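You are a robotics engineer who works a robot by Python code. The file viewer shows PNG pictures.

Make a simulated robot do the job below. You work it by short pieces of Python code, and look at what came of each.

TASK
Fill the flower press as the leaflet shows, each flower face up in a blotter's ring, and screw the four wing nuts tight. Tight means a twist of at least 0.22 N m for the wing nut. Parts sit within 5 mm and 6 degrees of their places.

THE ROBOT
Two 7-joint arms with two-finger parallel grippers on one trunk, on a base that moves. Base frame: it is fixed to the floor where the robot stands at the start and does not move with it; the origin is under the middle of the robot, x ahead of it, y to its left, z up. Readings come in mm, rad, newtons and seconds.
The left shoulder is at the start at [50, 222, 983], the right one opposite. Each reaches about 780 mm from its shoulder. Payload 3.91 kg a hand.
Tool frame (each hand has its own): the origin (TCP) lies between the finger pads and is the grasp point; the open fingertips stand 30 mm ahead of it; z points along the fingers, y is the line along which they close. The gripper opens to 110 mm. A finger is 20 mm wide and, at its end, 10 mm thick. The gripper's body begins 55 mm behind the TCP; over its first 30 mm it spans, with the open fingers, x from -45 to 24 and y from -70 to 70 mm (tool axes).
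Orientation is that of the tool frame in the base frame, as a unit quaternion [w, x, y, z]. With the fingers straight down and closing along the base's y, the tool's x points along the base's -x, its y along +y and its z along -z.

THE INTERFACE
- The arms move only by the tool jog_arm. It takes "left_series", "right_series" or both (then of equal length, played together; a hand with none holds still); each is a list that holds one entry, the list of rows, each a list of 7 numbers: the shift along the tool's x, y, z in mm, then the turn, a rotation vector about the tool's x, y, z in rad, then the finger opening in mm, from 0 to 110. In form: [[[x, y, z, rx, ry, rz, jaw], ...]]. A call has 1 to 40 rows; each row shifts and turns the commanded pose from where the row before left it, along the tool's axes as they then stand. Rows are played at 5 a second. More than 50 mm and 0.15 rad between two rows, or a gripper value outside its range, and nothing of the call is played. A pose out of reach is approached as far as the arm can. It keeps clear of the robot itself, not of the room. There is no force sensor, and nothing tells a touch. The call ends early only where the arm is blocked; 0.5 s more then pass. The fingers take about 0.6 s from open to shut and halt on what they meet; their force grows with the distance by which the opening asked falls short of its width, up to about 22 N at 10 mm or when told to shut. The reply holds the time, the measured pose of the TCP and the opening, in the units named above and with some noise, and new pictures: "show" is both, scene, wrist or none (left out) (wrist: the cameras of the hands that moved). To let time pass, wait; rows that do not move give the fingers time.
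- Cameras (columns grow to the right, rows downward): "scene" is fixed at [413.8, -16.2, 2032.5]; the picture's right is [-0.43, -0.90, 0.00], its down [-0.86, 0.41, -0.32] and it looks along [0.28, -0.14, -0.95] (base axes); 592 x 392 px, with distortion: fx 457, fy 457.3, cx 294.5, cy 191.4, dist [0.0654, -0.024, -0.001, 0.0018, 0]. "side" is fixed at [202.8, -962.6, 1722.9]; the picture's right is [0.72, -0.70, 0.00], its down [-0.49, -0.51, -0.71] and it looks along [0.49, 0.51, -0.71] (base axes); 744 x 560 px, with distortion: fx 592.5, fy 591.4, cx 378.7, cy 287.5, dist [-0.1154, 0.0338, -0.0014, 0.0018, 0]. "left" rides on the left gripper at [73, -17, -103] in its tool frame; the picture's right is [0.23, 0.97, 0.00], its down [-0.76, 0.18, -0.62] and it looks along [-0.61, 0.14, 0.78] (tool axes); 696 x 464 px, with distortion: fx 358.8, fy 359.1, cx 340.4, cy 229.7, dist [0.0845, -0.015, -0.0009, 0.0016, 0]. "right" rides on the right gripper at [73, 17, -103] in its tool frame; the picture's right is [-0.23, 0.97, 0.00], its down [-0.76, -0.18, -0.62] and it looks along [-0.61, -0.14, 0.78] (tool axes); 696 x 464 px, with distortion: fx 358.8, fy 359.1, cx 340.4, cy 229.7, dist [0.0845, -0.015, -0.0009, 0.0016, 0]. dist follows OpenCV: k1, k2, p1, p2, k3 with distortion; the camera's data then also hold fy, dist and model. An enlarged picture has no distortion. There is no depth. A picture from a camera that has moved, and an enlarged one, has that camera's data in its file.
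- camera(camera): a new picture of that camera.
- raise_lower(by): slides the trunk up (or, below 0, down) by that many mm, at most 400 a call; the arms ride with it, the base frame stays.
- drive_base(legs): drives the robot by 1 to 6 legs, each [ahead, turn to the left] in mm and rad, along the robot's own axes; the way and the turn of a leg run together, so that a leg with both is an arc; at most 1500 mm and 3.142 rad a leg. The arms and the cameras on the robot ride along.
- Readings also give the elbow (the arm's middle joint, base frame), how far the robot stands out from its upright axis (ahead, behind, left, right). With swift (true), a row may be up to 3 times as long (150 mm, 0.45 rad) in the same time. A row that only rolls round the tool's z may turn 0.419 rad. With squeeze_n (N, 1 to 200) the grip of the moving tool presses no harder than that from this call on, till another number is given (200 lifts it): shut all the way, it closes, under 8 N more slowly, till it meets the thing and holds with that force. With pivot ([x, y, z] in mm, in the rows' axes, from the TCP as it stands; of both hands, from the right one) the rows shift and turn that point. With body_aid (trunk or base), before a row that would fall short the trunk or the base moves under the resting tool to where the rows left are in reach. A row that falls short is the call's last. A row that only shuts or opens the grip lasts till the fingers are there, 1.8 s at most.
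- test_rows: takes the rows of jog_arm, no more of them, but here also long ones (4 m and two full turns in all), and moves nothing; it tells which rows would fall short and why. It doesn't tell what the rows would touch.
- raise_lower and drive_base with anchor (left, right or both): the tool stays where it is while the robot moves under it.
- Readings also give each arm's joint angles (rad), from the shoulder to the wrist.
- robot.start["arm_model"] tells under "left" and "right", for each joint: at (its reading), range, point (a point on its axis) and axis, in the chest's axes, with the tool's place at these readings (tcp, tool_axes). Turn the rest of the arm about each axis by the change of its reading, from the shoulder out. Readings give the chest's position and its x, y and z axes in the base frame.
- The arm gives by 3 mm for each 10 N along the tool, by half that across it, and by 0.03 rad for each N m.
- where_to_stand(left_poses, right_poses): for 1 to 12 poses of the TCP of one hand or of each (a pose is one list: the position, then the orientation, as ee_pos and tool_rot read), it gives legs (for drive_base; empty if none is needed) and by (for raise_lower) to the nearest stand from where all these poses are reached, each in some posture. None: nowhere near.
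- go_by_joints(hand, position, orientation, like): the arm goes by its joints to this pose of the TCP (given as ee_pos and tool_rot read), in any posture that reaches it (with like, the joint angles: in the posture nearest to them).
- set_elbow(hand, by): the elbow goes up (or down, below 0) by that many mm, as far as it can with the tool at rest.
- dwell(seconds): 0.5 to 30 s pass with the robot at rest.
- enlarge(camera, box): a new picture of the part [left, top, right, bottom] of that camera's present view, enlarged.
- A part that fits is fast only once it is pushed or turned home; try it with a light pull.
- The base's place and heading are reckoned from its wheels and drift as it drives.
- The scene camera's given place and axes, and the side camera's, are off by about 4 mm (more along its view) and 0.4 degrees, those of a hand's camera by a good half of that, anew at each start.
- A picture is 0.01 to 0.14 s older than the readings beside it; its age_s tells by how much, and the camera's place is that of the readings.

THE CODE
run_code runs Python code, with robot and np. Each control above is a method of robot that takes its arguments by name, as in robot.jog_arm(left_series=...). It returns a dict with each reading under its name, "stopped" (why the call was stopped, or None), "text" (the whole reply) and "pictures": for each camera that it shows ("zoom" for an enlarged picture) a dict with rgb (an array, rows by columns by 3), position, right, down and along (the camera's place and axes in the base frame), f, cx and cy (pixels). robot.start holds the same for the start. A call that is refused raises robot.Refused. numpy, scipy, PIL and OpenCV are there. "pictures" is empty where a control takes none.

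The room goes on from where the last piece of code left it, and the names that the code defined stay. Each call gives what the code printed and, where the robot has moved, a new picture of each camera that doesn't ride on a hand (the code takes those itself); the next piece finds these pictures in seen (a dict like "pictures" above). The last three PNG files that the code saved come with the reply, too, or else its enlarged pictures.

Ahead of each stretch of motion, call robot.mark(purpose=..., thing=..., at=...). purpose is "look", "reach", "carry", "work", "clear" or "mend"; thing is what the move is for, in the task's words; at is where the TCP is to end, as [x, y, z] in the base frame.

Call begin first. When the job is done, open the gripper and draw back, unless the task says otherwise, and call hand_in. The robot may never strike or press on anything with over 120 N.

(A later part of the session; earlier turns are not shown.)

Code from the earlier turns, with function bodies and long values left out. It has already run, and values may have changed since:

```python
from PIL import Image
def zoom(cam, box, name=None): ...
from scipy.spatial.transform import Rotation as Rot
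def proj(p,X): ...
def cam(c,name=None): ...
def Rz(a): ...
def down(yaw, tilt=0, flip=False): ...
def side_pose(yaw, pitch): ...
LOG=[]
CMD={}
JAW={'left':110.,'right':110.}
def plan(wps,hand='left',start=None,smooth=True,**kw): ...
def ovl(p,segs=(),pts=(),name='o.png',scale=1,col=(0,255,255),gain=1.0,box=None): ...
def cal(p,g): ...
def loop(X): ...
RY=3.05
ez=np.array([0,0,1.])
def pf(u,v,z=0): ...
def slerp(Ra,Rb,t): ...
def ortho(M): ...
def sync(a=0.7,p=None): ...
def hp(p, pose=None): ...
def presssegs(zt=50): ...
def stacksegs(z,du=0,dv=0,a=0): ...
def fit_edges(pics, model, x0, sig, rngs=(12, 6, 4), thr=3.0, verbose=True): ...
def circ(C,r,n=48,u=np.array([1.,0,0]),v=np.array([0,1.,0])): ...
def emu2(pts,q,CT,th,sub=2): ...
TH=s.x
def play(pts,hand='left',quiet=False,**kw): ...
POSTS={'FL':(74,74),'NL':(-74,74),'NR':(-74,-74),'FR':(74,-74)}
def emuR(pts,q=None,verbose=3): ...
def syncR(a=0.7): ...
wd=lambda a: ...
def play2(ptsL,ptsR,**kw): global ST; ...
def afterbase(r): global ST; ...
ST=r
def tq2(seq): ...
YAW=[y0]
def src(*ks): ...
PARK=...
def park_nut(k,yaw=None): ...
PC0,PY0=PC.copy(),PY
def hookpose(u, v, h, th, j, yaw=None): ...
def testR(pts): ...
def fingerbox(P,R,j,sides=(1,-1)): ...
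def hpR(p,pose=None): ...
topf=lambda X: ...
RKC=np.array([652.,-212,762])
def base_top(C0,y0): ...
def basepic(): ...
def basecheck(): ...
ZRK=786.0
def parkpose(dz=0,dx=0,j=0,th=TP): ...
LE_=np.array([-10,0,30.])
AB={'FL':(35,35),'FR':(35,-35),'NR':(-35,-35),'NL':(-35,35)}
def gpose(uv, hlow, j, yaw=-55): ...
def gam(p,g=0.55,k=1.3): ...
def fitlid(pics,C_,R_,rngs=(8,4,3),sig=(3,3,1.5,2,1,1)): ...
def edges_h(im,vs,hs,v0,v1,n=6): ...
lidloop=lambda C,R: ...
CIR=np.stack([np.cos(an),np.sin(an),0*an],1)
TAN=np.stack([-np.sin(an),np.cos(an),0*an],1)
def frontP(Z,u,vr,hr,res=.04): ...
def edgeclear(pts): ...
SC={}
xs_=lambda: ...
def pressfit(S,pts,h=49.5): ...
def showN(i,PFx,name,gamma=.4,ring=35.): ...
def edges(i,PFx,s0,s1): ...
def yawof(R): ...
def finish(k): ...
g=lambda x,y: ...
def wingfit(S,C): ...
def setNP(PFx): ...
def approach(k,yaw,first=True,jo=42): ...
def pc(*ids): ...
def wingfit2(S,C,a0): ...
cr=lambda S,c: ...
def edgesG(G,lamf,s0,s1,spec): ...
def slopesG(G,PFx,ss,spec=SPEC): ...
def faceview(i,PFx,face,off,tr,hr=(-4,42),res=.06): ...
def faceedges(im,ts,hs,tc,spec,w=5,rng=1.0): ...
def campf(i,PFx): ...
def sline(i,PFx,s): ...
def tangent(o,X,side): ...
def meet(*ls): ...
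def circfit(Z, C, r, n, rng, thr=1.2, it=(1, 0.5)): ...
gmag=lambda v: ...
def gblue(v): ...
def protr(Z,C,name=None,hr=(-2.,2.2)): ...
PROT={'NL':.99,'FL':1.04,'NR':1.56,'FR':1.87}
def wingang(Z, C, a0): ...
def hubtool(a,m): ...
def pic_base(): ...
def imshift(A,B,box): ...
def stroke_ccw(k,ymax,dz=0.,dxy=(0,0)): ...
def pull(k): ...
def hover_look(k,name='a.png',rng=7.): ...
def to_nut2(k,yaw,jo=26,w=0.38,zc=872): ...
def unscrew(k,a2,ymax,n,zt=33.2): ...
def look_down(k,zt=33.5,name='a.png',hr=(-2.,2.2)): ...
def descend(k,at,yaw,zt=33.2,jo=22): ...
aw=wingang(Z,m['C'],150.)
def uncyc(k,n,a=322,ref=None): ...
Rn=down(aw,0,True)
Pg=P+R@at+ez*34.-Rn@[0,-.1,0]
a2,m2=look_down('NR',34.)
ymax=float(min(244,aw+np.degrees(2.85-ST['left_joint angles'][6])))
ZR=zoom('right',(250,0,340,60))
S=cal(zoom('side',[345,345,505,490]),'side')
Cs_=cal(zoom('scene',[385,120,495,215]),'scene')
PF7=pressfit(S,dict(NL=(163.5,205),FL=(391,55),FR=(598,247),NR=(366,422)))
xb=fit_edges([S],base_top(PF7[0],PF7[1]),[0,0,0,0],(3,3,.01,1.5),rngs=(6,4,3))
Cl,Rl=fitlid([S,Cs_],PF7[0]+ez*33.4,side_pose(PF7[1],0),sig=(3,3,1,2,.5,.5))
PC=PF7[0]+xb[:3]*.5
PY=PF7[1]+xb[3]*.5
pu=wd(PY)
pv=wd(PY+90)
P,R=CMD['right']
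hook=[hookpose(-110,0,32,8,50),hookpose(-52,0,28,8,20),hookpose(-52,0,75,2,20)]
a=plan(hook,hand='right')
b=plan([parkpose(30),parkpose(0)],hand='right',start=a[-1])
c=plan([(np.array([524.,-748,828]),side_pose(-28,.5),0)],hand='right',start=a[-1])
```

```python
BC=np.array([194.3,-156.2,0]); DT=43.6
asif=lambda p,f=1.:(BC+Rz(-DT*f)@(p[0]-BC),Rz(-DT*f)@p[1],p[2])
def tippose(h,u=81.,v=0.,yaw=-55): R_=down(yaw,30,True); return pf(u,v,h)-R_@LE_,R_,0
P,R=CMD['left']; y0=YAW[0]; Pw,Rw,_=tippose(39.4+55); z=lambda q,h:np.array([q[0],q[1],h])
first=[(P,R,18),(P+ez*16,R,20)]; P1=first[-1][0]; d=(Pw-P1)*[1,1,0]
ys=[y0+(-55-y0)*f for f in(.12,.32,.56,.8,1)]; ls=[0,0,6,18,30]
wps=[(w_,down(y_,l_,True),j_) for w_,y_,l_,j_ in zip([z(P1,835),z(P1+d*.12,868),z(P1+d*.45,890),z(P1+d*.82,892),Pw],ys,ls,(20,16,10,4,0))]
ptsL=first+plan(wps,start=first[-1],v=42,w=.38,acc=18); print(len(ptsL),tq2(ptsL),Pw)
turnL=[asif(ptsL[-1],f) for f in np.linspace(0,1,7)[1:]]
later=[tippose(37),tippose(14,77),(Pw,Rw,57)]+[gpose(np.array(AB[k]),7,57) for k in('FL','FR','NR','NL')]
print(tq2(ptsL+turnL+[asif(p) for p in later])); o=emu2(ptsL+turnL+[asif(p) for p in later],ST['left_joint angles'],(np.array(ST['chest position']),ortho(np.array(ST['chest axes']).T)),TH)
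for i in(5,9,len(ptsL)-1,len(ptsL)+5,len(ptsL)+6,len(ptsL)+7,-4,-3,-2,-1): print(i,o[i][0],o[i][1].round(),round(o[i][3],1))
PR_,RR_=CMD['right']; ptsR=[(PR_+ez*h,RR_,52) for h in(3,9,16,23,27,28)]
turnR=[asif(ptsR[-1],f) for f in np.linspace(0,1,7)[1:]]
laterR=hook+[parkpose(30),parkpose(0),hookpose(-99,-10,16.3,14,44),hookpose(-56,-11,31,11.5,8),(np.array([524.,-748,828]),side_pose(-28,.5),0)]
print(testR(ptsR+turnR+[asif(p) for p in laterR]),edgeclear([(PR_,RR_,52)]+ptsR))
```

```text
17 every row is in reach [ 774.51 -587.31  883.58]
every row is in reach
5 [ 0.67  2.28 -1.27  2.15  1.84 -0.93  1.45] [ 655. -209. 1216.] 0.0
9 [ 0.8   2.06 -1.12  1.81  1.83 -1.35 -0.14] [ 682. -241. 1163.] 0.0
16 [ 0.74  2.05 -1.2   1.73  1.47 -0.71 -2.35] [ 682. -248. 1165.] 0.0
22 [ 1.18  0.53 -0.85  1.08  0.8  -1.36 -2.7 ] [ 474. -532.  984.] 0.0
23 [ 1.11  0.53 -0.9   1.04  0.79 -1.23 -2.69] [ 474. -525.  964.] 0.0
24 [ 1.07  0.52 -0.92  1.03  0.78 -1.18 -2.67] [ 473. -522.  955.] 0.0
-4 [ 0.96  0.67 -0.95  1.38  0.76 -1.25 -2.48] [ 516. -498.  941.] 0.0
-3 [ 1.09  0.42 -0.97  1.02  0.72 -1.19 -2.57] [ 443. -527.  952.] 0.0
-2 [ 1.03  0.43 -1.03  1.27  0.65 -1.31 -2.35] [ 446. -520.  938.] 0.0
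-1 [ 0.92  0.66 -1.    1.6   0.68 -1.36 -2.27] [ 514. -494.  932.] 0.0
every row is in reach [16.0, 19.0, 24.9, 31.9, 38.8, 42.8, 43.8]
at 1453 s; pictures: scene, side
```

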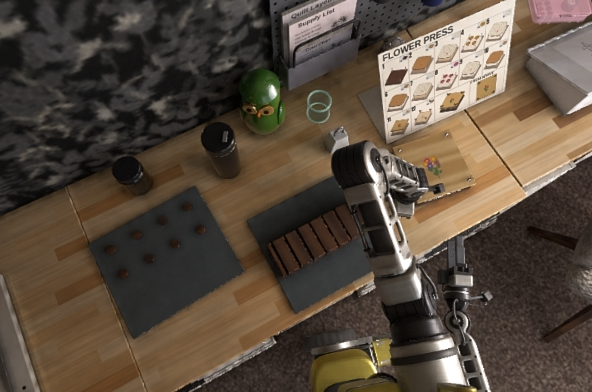

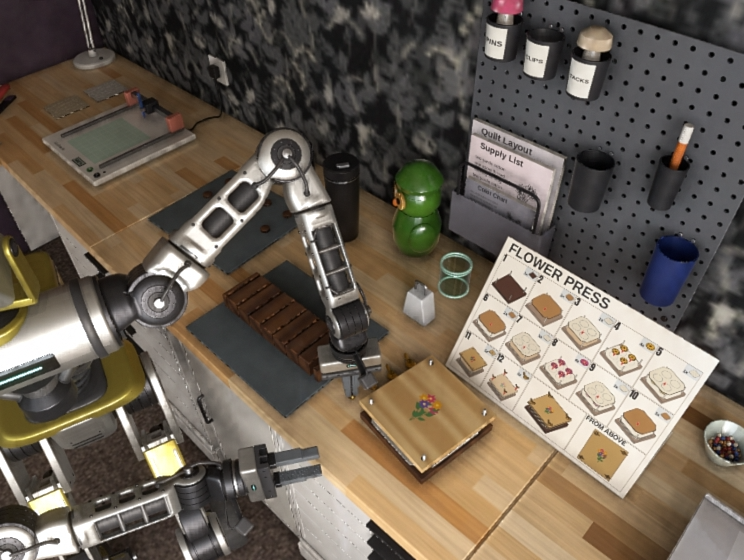

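```python
for h,(P_,R_),r in LOG:
    if 770<r['time_s']<1000 and h=='left' and int(r['time_s'])%9==0: print(r['time_s'],P_.round(),np.round(r['left_joint angles'],2),np.round(r['left_elbow']),r['robot x, y, heading'])
robot.mark(purpose='mend',thing='lid',at=[float(v) for v in tippose(37)[0]])
play2(ptsL,ptsR,swift=True); YAW[0]=-55.
PL,RL=CMD['left']; PRb,RRb=CMD['right']
r=robot.drive_base(legs=[[0,0.761]],anchor='both'); afterbase(r); print(r['text'][:200]); print(r['right_joint angles'],r['left_elbow'],r['right_elbow'])
print(CMD['left'][0]-PL,CMD['right'][0]-PRb)
```

```text
783.8 [ 715. -490.  945.] [ 1.54  0.98 -1.4   1.73  1.19 -1.37 -2.28] [ 710. -127. 1065.] [193.8, -156.7, -1.057]
810.4 [ 759. -581.  803.] [ 1.31  0.64 -1.45  1.13  1.08 -1.02 -2.46] [ 677. -220. 1009.] [193.8, -156.7, -1.057]
855.2 [ 695. -604.  797.] [ 1.32  0.56 -1.5   1.2   1.   -1.07 -2.27] [ 662. -242. 1005.] [193.8, -156.7, -1.057]
882.8 [ 648. -538.  797.] [ 1.28  0.74 -1.52  1.64  0.87 -1.18 -2.01] [ 686. -192. 1003.] [193.8, -156.7, -1.057]
918.9 [ 642. -545.  810.] [ 1.33  0.4  -1.51  1.28  0.9  -1.71 -1.11] [ 631. -280. 1007.] [193.8, -156.7, -1.057]
927.7 [ 714. -613.  809.] [ 1.37  0.4  -1.53  0.99  0.94 -1.24 -1.9 ] [ 635. -279. 1016.] [193.8, -156.7, -1.057]
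left 1457.1 [ 774.1 -588.   885.8] [-0.41 -0.69  2.22] [ 0.06  0.17 -0.12] 0.0 [0.789, 2.037, -1.218, 1.733, 1.464, -0.75, -2.365]
right 1457.1 [ 462.4 -510.6  819.6] [-0.59  0.53  0.  ] [0.03 0.11 0.11] 52.8 [0.675, -0.262, -1.63, 1.288, -1.045, -0.316, 0.173]
None 1464.1 [194.4, -151.3, -1.032] [194.6, -156.7, 1070.4] [778.9, -579.6, 885.4] [465.5, -508.1, 820.6] [1.232, 0.552, -0.948, 1.077, 0.862, -1.332, -2.676] 0.0
time_s: 1464.1
left_ee_pos: [778.9, -579.6, 885.4]
left_tool_rot: [0.115, 0.859, -0.442, 0.231]
left_opening: 0.0
left_joint angles: [1.232, 0.552, -0.948, 1.077, 0.862, -1.332, -2.676]
left_elbow: [6
[0.606, 0.412, -1.424, 1.859, -0.925, -0.857, 0.019] [661.7, -228.1, 990.8] [26.2, -502.8, 841.5]
[4.39 7.71 1.82] [2.51 3.03 1.  ]
at 1464 s; pictures: scene, side
```

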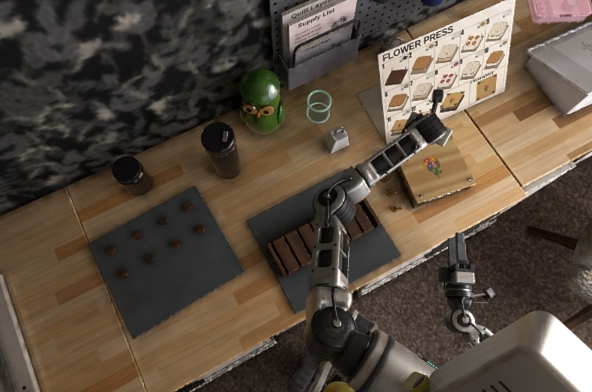

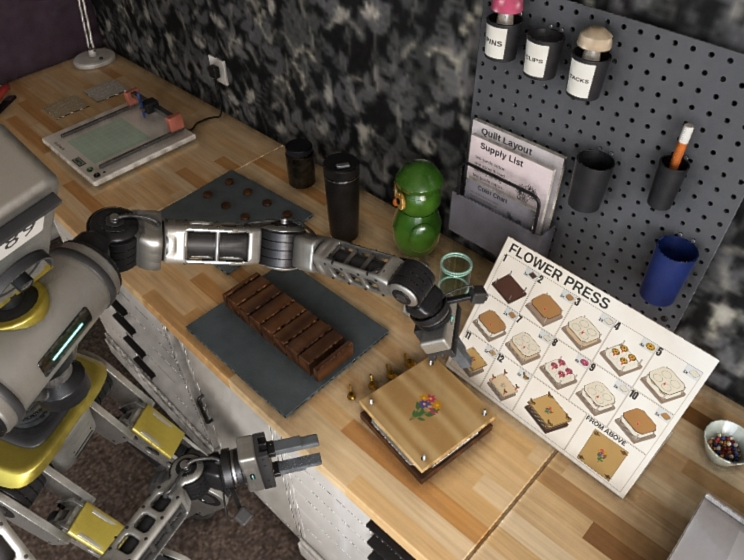

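```python
sync(1.0)
Lf=hp(cam('left')); ovl(Lf,presssegs(49.5)[:4]+lidloop(Cl+ez*1.45,Rl),name='a.png',scale=1.4)
for i in range(2): syncR(.5)
Rr=hpR(cam('right')); ovl(Rr,presssegs(49.5)+lidloop(Cl+ez*1.45,Rl),name='b.png',scale=1.4,gain=1.2)
print({k:proj(Lf,pf(*POSTS[k],49.5))[0].round() for k in POSTS},{k:proj(Rr,pf(*POSTS[k],45))[0].round() for k in POSTS})
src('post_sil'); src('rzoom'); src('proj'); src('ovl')
```

```text
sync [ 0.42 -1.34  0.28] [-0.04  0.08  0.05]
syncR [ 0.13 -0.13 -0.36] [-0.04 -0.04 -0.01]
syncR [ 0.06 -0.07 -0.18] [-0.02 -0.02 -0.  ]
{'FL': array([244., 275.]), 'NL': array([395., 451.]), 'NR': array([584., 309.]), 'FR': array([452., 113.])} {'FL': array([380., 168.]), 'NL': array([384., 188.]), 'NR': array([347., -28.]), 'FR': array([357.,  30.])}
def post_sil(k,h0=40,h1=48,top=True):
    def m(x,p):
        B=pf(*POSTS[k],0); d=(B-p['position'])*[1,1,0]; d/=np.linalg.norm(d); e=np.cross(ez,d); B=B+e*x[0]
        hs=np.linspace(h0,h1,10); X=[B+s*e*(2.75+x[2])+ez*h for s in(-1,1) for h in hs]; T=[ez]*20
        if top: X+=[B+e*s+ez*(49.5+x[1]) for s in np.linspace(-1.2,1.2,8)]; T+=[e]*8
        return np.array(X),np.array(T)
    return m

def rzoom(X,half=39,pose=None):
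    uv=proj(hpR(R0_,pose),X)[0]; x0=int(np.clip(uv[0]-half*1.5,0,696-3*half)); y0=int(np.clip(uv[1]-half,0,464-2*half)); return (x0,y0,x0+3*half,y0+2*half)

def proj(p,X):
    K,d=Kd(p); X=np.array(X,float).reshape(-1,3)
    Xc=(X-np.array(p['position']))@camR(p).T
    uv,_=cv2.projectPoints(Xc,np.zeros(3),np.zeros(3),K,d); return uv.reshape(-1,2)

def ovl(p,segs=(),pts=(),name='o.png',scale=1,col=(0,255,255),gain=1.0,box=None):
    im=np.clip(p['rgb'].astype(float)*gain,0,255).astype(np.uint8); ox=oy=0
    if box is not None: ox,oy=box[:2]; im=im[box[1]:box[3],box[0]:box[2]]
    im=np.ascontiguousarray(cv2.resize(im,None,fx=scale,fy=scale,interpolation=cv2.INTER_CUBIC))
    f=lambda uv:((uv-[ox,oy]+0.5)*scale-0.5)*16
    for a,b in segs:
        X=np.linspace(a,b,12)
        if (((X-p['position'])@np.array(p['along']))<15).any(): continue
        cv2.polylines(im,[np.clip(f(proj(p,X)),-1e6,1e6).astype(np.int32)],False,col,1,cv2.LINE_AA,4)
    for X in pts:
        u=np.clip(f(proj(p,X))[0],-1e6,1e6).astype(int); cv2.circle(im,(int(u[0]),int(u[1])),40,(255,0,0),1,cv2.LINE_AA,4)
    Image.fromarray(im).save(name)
at 1464 s; pictures: a.png, b.png
```

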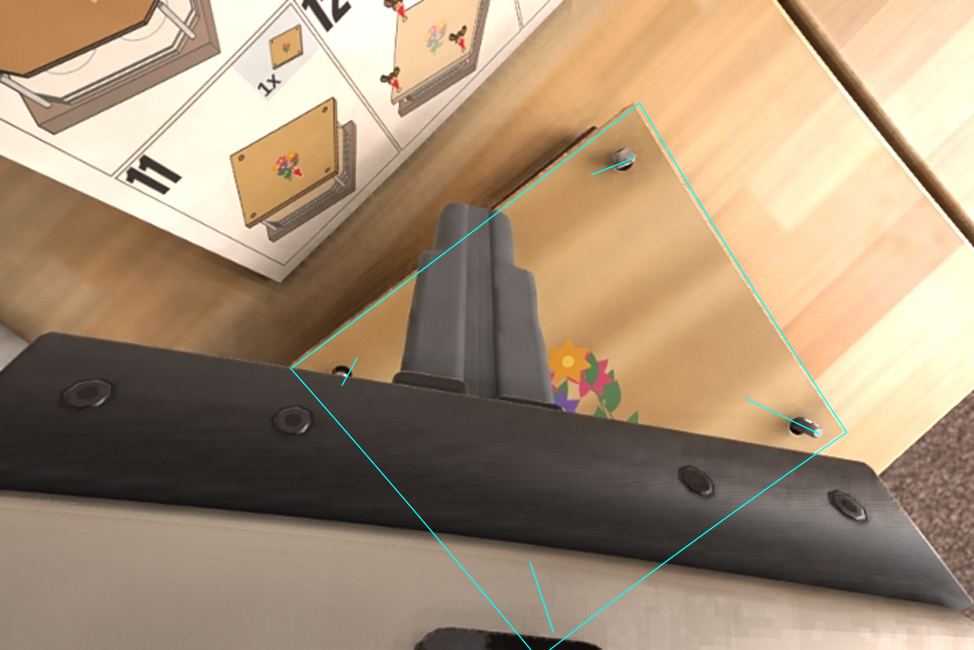

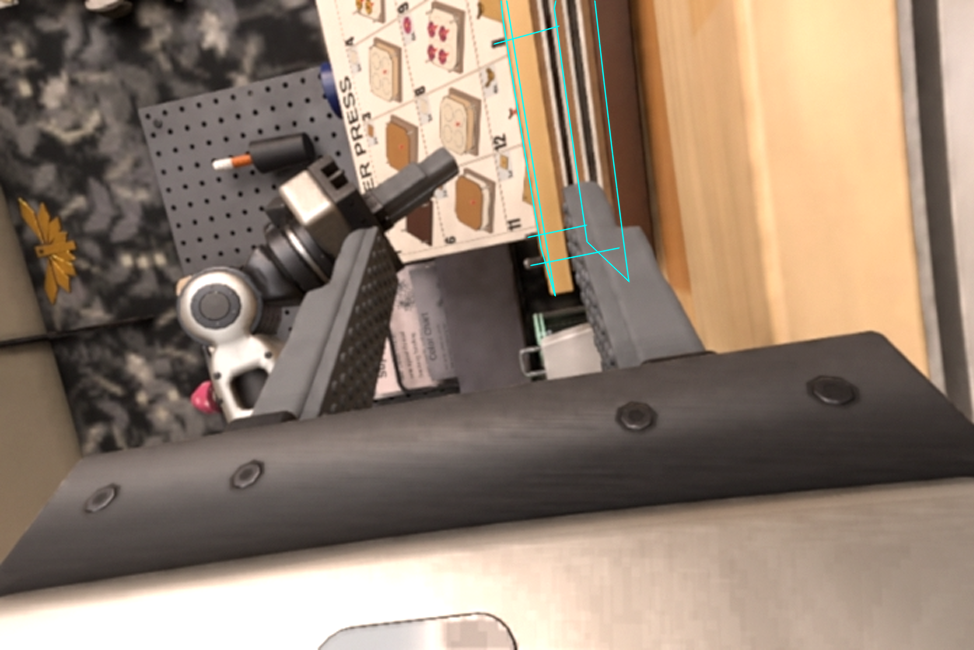

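```python
def tipfit(Z,X0,rngs=(14,7,4)):
    x=fit_edges([Z],lambda x,p:(X0+[x[0],x[1],0]+CIR*2,TAN),[0,0,0],(3,3,1),rngs=rngs,thr=1.5,verbose=False); return X0+[x[0],x[1],0]
LZa={k:hp(zoom('left',b)) for k,b in(('FR',(400,60,520,140)),('NR',(520,265,640,345)),('FL',(190,215,310,295)))}
ims=[]
for k,Z in LZa.items():
    ovl(Z,loop(circ(pf(*POSTS[k],49.5),2))+lidloop(Cl+ez*1.45,Rl),name='t.png',scale=.7); ims.append(np.array(Image.open('t.png')))
Image.fromarray(np.hstack(ims)).save('a.png')
LW=hp(zoom('left',(190,50,640,350))); C2_,R2_=fitlid([LW]+list(LZa.values()),Cl+ez*1.45,Rl,rngs=(14,7,4),sig=(3,3,2,1,.3,.3)); print(Rz(-PY)@(C2_-Cl-ez*1.45))
ovl(LW,lidloop(C2_,R2_),name='b.png',scale=1.2)
```

```text
fit [ 1.33  1.26  0.88  0.21 -0.48  0.49] n [115, 28, 27, 20] med 0.75
lid [ 699.03 -583.88  792.49] yaw -6.21 tilt 0.26 roll 0.57
[1.2  1.38 0.88]
at 1464 s; pictures: t.png, a.png, b.png
```

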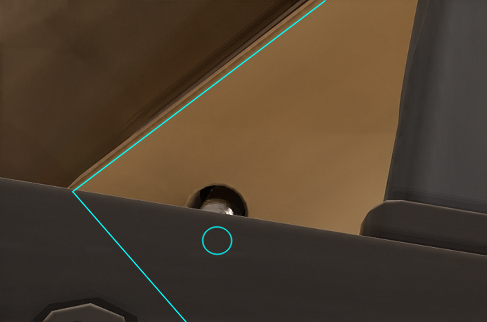

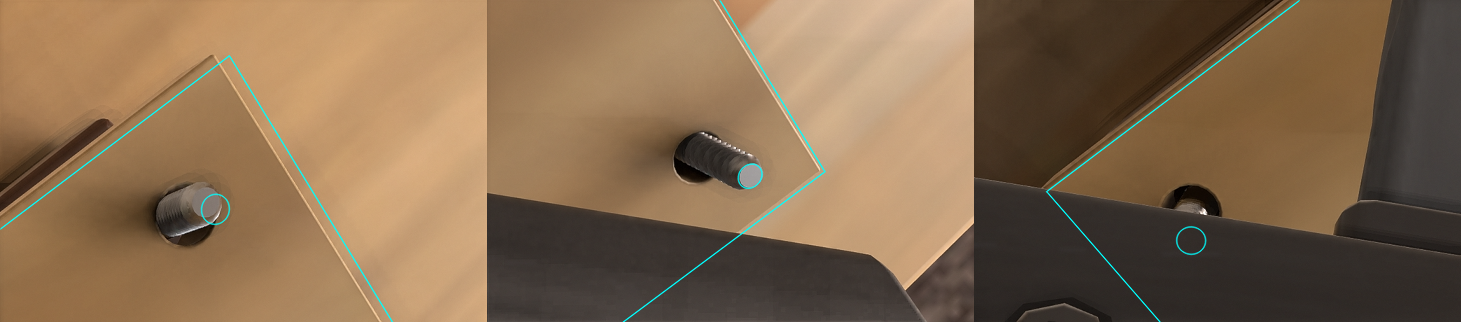

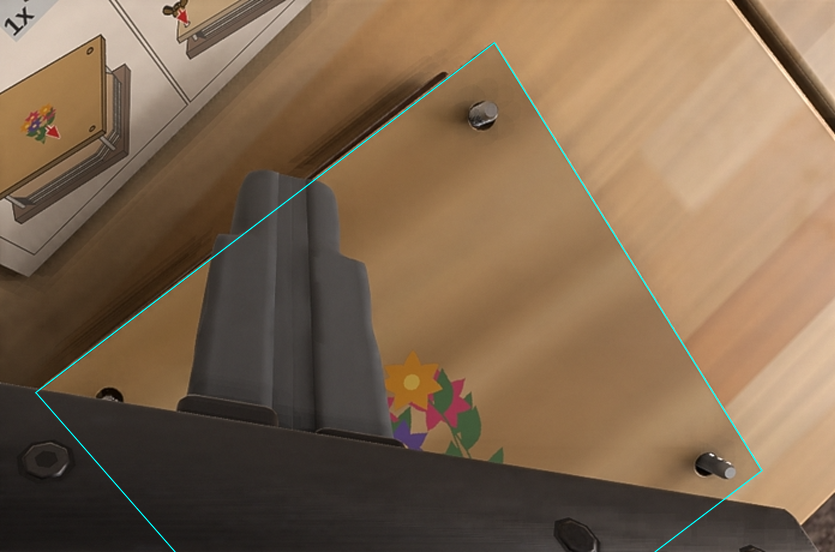

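```python
P,R=CMD['right']; Pa,Ra,_=hookpose(-106,-8,34,7.5,44)
ptsR=plan([((P+Pa)/2-pu*10-pv*12+ez*3,slerp(R,Ra,.6),48),(Pa,Ra,44)],hand='right',v=34,acc=10)
ptsL=plan([tippose(39.4+5,83.5,1)],v=16,acc=5); print(len(ptsR),len(ptsL),testR(ptsR),tq2(ptsL),edgeclear(ptsR))
robot.mark(purpose='mend',thing='lid',at=[float(v) for v in hookpose(-52,-8,33,7.5,44)[0]])
play2(ptsL,ptsR)
P,R=CMD['right']; Z=hpR(zoom('right',(280,20,520,180))); ovl(Z,fingerbox(P,R,44)+lidloop(Cl+ez*1.45,Rl)+stacksegs(17.6,1,-2.3)+stacksegs(21.4,0,1),name='a.png',scale=1.4,gain=1.3)
S=cal(zoom('side',[345,345,505,490]),'side'); ovl(S,fingerbox(P,R,44)+fingerbox(*CMD['left'],0),name='b.png',scale=1.3)
ZL=hpR(zoom('right',(270,110,390,190))); Image.fromarray(gam(ZL,.7,1.)).rotate(-90,expand=True).save('c.png')
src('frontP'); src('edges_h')
```

```text
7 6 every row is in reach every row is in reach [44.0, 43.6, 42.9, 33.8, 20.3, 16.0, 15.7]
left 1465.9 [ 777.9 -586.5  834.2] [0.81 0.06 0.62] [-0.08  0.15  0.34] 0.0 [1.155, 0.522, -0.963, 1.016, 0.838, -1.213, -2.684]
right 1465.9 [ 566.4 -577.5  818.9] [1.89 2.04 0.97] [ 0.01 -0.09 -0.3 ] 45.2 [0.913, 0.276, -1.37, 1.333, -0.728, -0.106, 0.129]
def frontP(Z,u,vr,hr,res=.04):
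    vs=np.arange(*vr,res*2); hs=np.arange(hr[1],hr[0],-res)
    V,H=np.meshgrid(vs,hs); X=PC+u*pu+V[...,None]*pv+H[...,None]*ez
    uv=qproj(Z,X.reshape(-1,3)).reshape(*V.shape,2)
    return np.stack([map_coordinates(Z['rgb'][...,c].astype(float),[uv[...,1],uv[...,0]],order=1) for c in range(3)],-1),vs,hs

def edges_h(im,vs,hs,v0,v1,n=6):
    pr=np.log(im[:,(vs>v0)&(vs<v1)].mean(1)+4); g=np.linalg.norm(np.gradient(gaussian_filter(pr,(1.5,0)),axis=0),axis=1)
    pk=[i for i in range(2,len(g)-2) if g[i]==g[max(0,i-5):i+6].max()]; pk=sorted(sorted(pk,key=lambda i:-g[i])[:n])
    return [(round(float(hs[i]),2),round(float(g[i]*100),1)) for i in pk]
at 1466 s; pictures: scene, side, a.png, b.png, c.png
```

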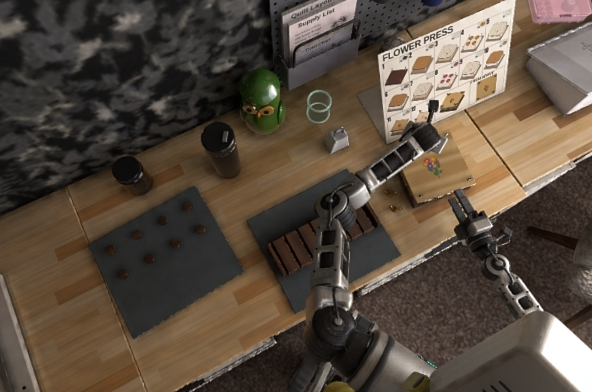

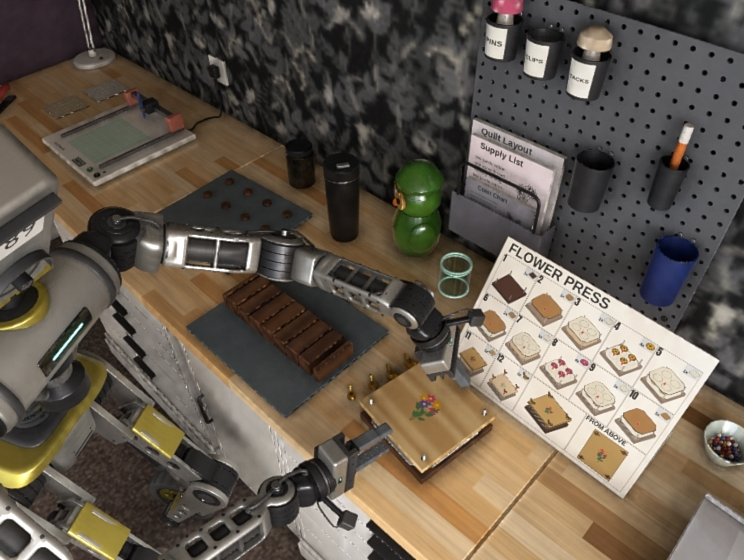

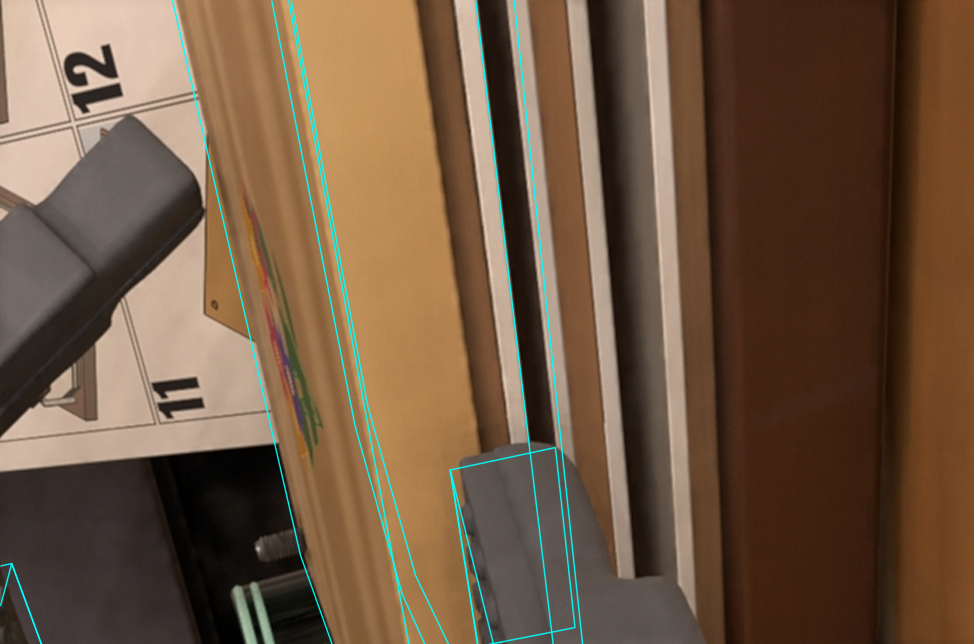

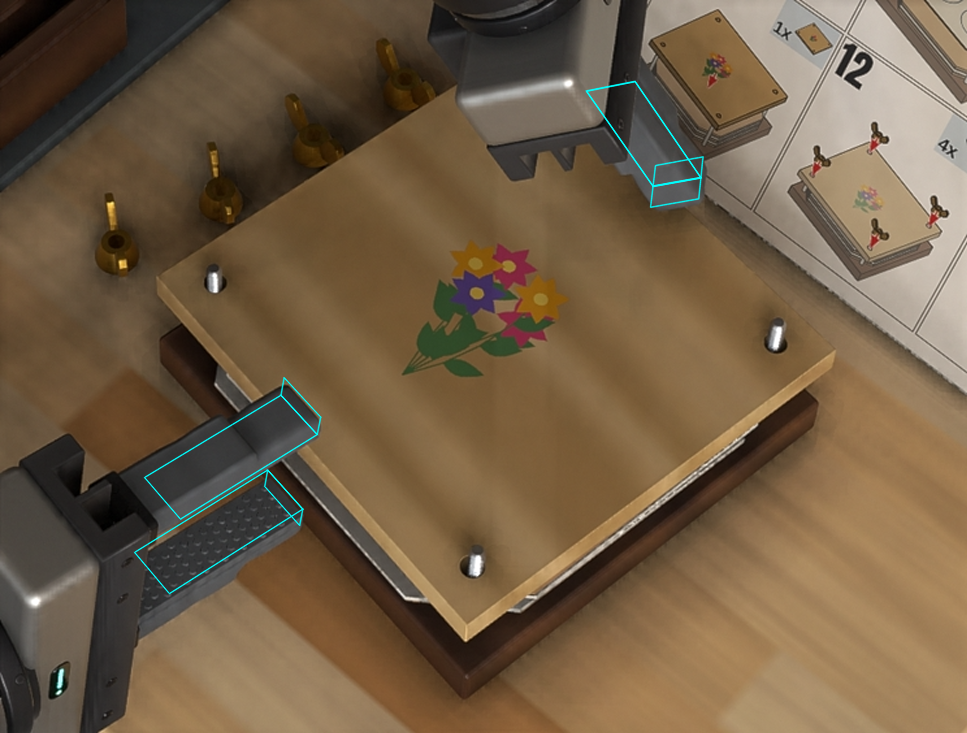

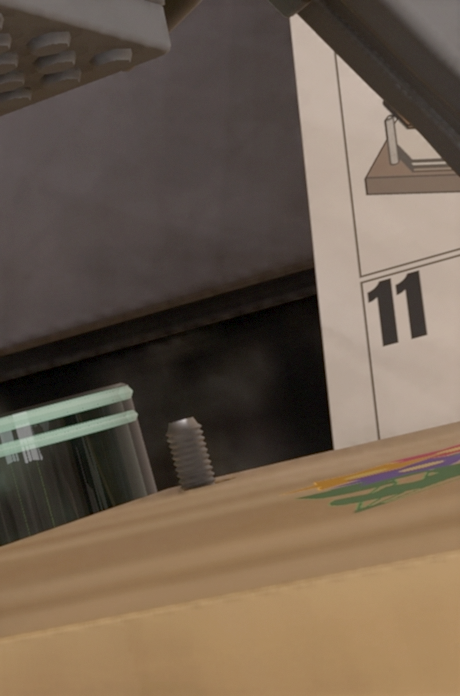

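```python
BP0=basepic()
play([tippose(h,83.5,1) for h in(42.5,40.8,39.6,38.6,37.7,37.0)])
def lookgap(name='a.png',extra=()):
    P,R=CMD['right']; Z=hpR(zoom('right',(230,20,500,200))); ovl(Z,fingerbox(P,R,ST['right_opening'])+list(extra),name=name,scale=1.4,gain=1.3)
    im,vs,hs=frontP(Z,-84.5,(-66,-20),(5,62))
    for v0 in(-50,-35): print(v0,edges_h(im,vs,hs,v0,v0+6,12))
    return Z
Z=lookgap(); basecheck(); S=cal(zoom('side',[345,335,505,490]),'side'); C2_,R2_=fitlid([S],pf(0,0,38),side_pose(PY-.8,5),rngs=(14,7,4),sig=(1,1,3,.5,3,.5)); ovl(S,lidloop(C2_,R2_),name='b.png',scale=1.3)
```

```text
t=1467.3 P [ 778.1 -586.   828.3] dP [1.01 0.56 2.12] dR [-0.32 -0.13  0.2 ] jaw 0.0 q [ 1.15  0.52 -0.96  1.01  0.83 -1.2  -2.68] elb [ 653. -228.  970.] chest z 1070.4
-50 [(48.28, 6.6), (31.52, 17.1), (28.04, 25.8), (25.76, 33.9), (24.76, 8.8), (24.44, 7.7), (19.96, 21.8), (17.92, 13.0), (14.32, 18.3), (12.32, 35.2), (7.08, 12.3), (5.12, 10.3)]
-35 [(61.2, 5.6), (60.48, 9.0), (31.56, 14.4), (28.08, 21.7), (25.76, 38.6), (24.52, 6.5), (19.92, 22.0), (17.84, 12.1), (14.28, 17.7), (12.24, 32.0), (7.08, 12.6), (5.12, 9.1)]
base shift px (array([ 0.14, -1.08]), 0.93)
fit [-5.76 -4.14  4.15  0.6   2.88 -0.97] n [159] med 0.99
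lid [ 691.77 -588.72  800.35] yaw -5.82 tilt 2.12 roll -0.97
at 1467 s; pictures: scene, side, a.png, b.png
```

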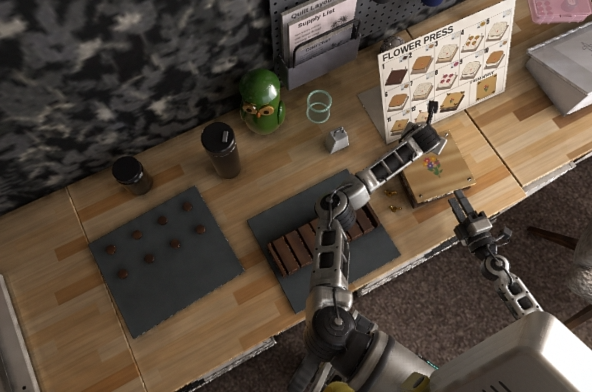

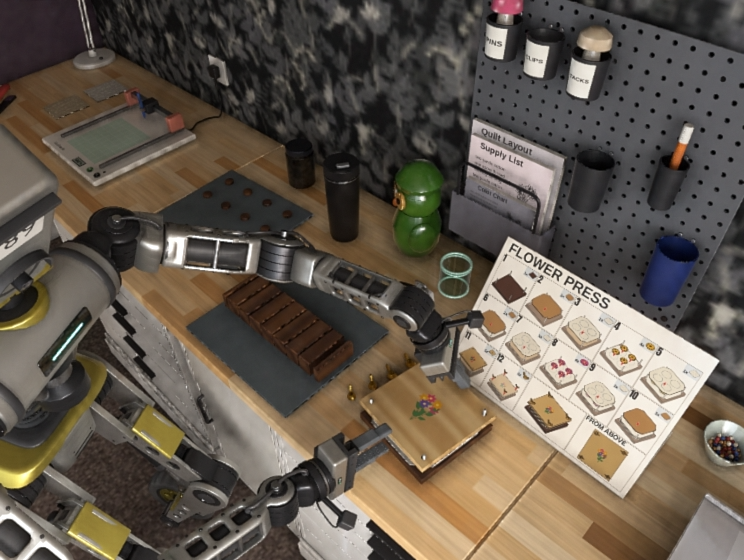

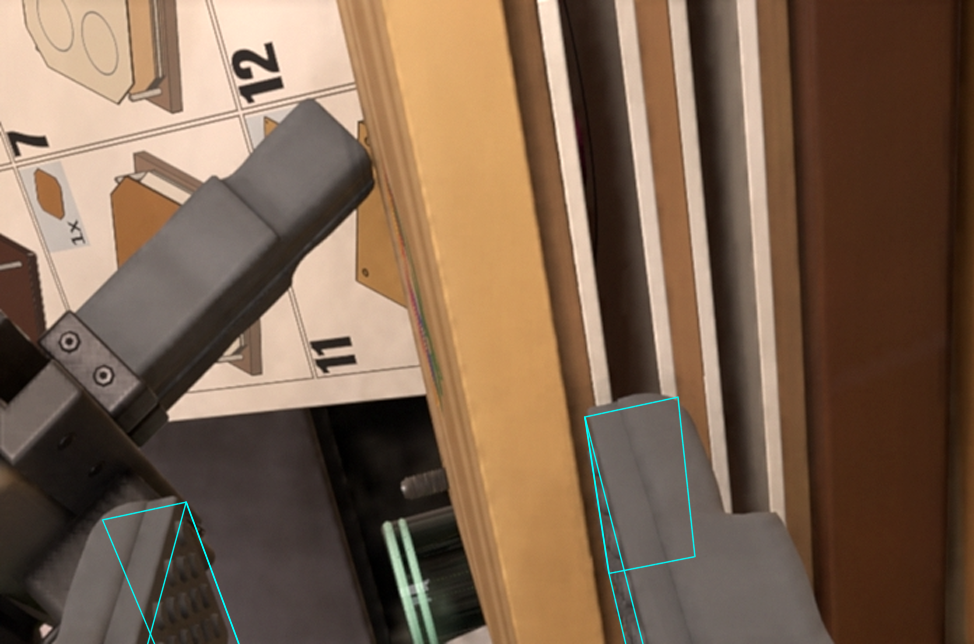

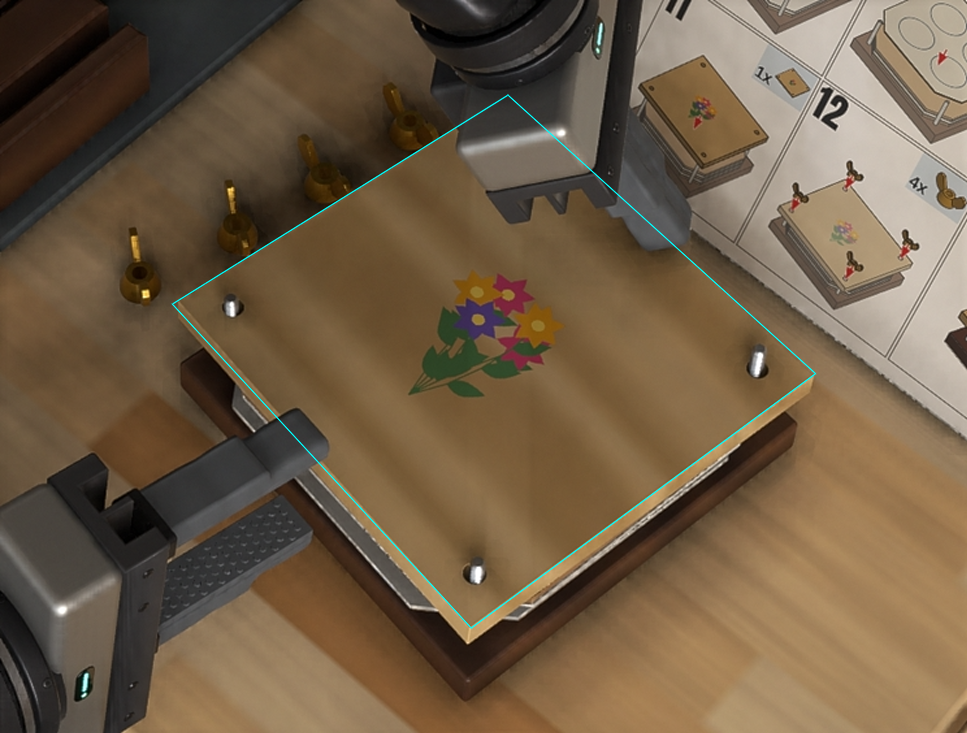

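```python
play([tippose(h,83.5,1) for h in(36.5,35.9,35.3,34.8)])
Z=lookgap(); basecheck(); S=cal(zoom('side',[345,335,505,490]),'side'); Image.fromarray(S['rgb']).save('b.png')
```

```text
t=1468.3 P [ 777.1 -585.7  825.4] dP [0.01 0.86 1.42] dR [-0.32 -0.13  0.2 ] jaw 0.0 q [ 1.14  0.52 -0.96  1.01  0.83 -1.19 -2.68] elb [ 653. -228.  970.] chest z 1070.4
-50 [(38.52, 16.6), (34.8, 24.1), (32.48, 51.5), (30.08, 15.0), (27.84, 20.3), (26.72, 16.7), (24.84, 11.1), (20.52, 20.4), (18.48, 14.5), (14.88, 18.9), (12.88, 35.2), (6.96, 11.2)]
-35 [(60.4, 7.2), (38.6, 16.4), (34.88, 21.8), (32.52, 49.1), (28.96, 14.7), (27.92, 6.6), (24.92, 9.7), (20.48, 20.1), (18.4, 14.4), (14.8, 17.7), (12.76, 35.6), (6.92, 12.6)]
base shift px (array([ 0.34, -0.96]), 0.8)
at 1470 s; pictures: scene, side, a.png, b.png
```

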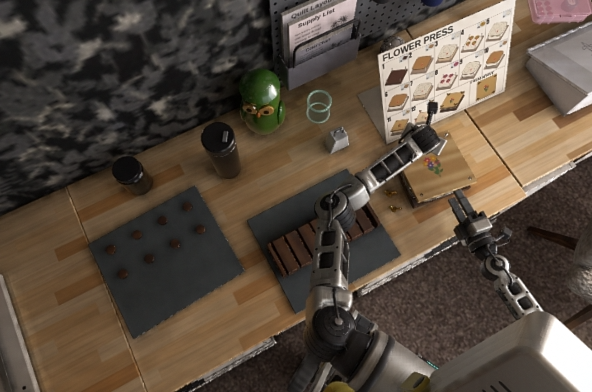

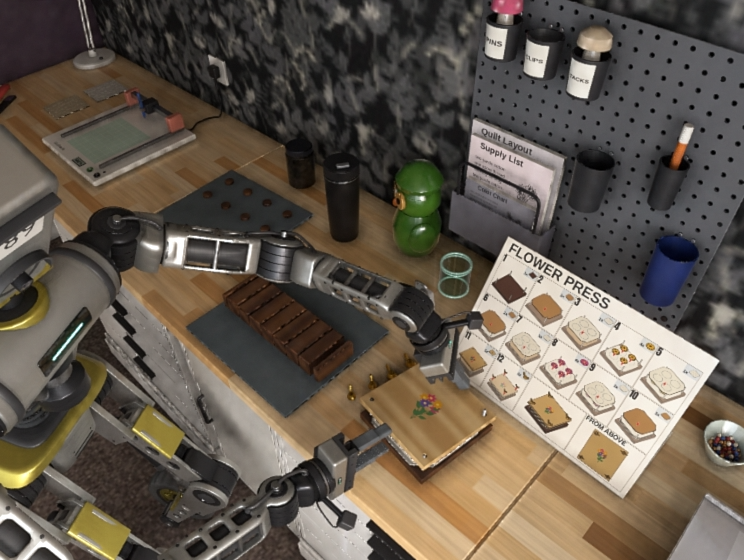

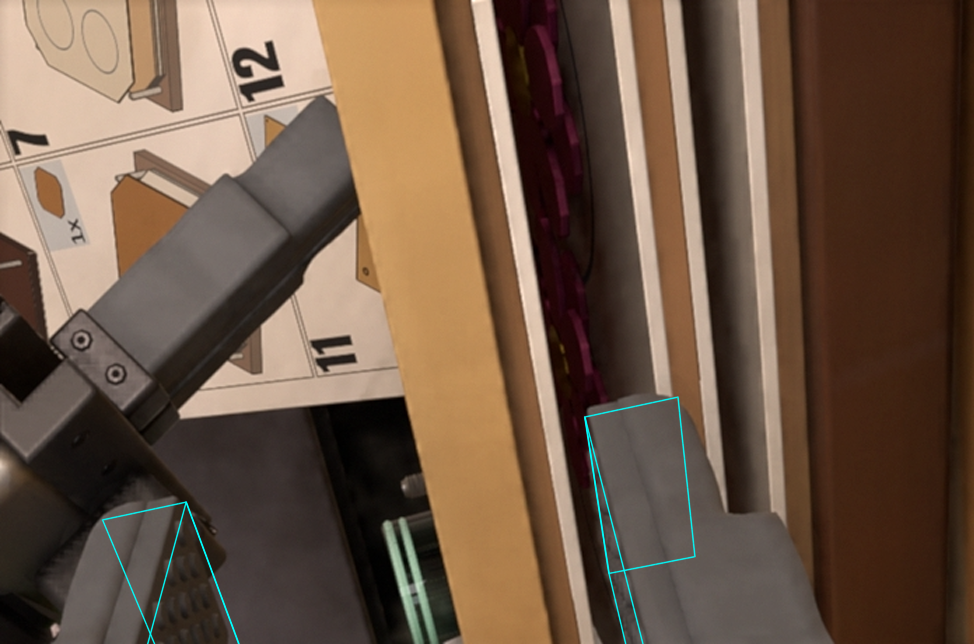

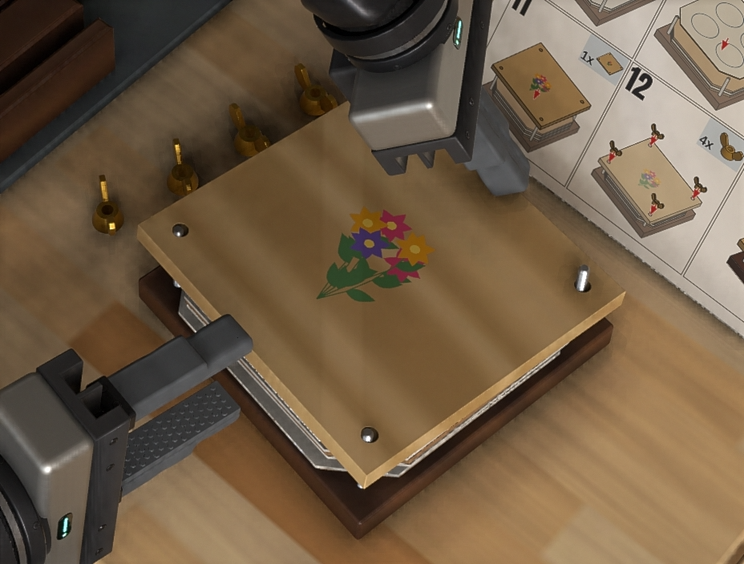

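```python
play([tippose(h,83.5,1) for h in(34.3,33.6,32.9,32.3,31.9)])
Z=lookgap(); basecheck(); S=cal(zoom('side',[345,335,505,490]),'side'); Image.fromarray(S['rgb']).save('b.png')
```

```text
t=1470.7 P [ 778.9 -585.6  824.8] dP [1.81 0.96 3.72] dR [-0.37  0.02  0.16] jaw 0.0 q [ 1.14  0.52 -0.96  1.01  0.83 -1.19 -2.68] elb [ 652. -231.  969.] chest z 1070.4
-50 [(42.32, 16.4), (38.52, 22.8), (36.16, 50.1), (32.24, 16.8), (31.8, 17.9), (30.12, 20.1), (29.0, 18.1), (23.92, 20.2), (21.84, 14.3), (18.2, 18.4), (16.16, 34.7), (6.92, 11.5)]
-35 [(42.4, 15.3), (38.56, 20.6), (36.24, 45.3), (33.92, 10.4), (31.04, 15.3), (29.96, 14.9), (23.84, 21.1), (21.76, 13.5), (18.12, 17.4), (16.0, 40.6), (13.4, 10.2), (6.92, 12.6)]
base shift px (array([ 47.98, -36.05]), 0.71)
at 1472 s; pictures: scene, side, a.png, b.png
```

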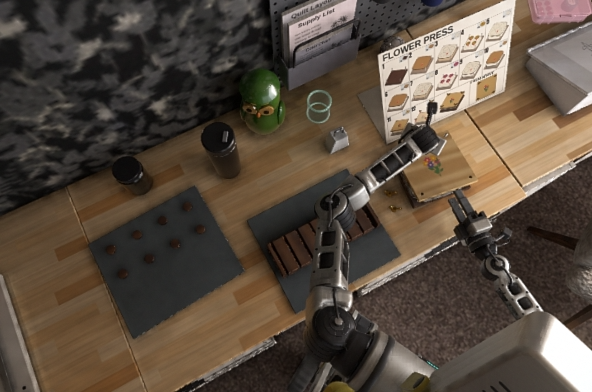

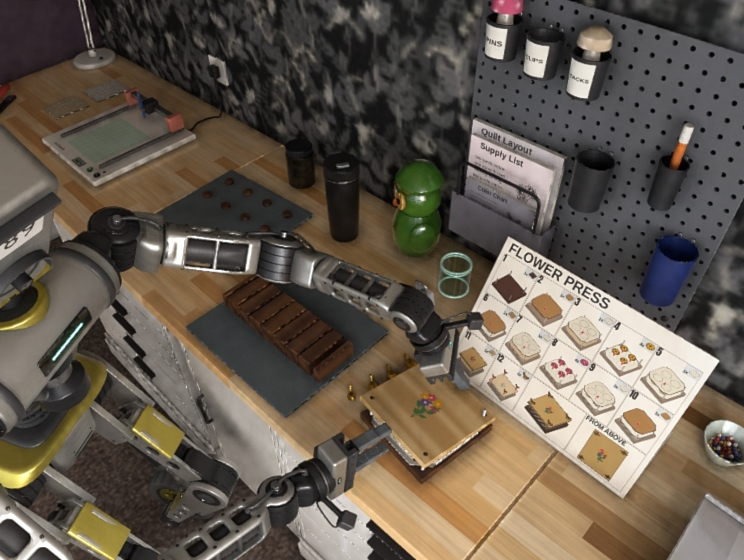

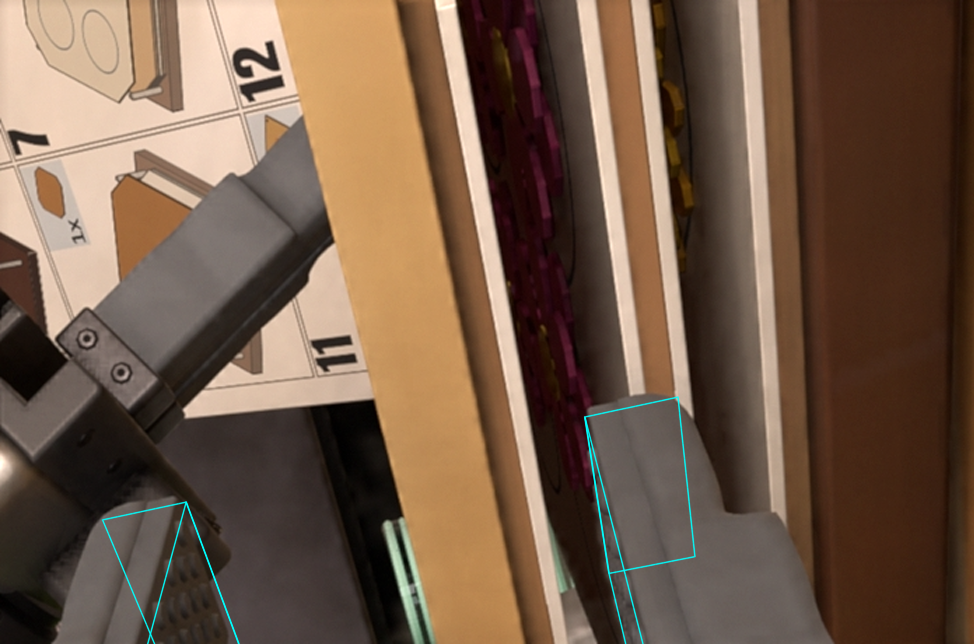

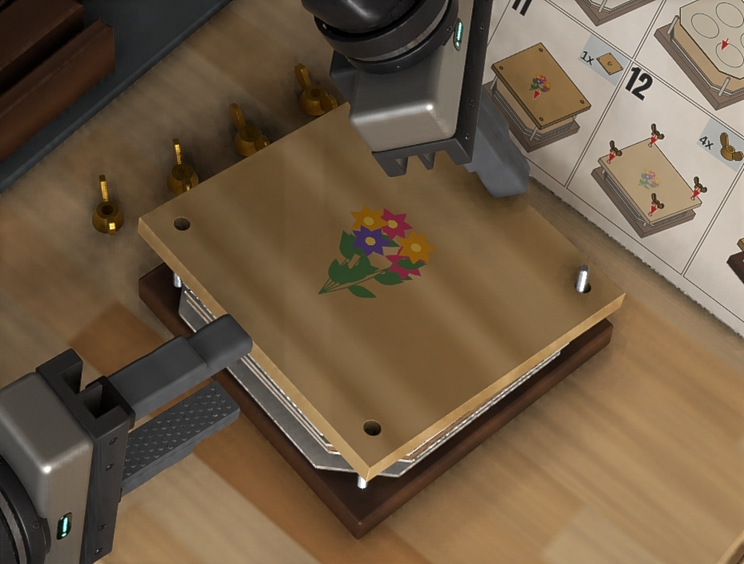

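```python
HK=lambda u,h,th,j=44,v=-8:hookpose(u,v,h,th,j)
play(plan([HK(-96,34.8,10.5),HK(-89.5,34.7,12)],hand='right',v=7,acc=4),'right')
Z=lookgap(); Z2=hpR(zoom('right',(350,85,470,165))); ovl(Z2,fingerbox(*CMD['right'],ST['right_opening']),name='b.png',scale=1.3,gain=1.5)
```

```text
t=1473.7 P [ 582.1 -579.7  821.2] dP [-0.93  1.66  0.54] dR [-0.28  0.02  0.17] jaw 45.2 q [ 1.09  0.24 -1.57  1.28 -0.56 -0.16  0.17] elb [ 118. -560.  934.] chest z 1070.4
-50 [(57.52, 12.4), (45.36, 16.8), (41.6, 25.9), (39.28, 54.0), (36.64, 16.8), (33.36, 15.8), (31.44, 11.5), (27.12, 21.1), (25.04, 14.8), (21.44, 19.8), (19.4, 41.9), (6.36, 11.9)]
-35 [(45.48, 16.9), (41.76, 23.1), (39.44, 46.5), (35.64, 8.0), (31.8, 6.0), (27.12, 20.9), (25.04, 14.1), (21.44, 18.7), (19.4, 39.3), (16.76, 10.8), (15.52, 8.1), (6.48, 12.7)]
at 1474 s; pictures: scene, side, a.png, b.png
```

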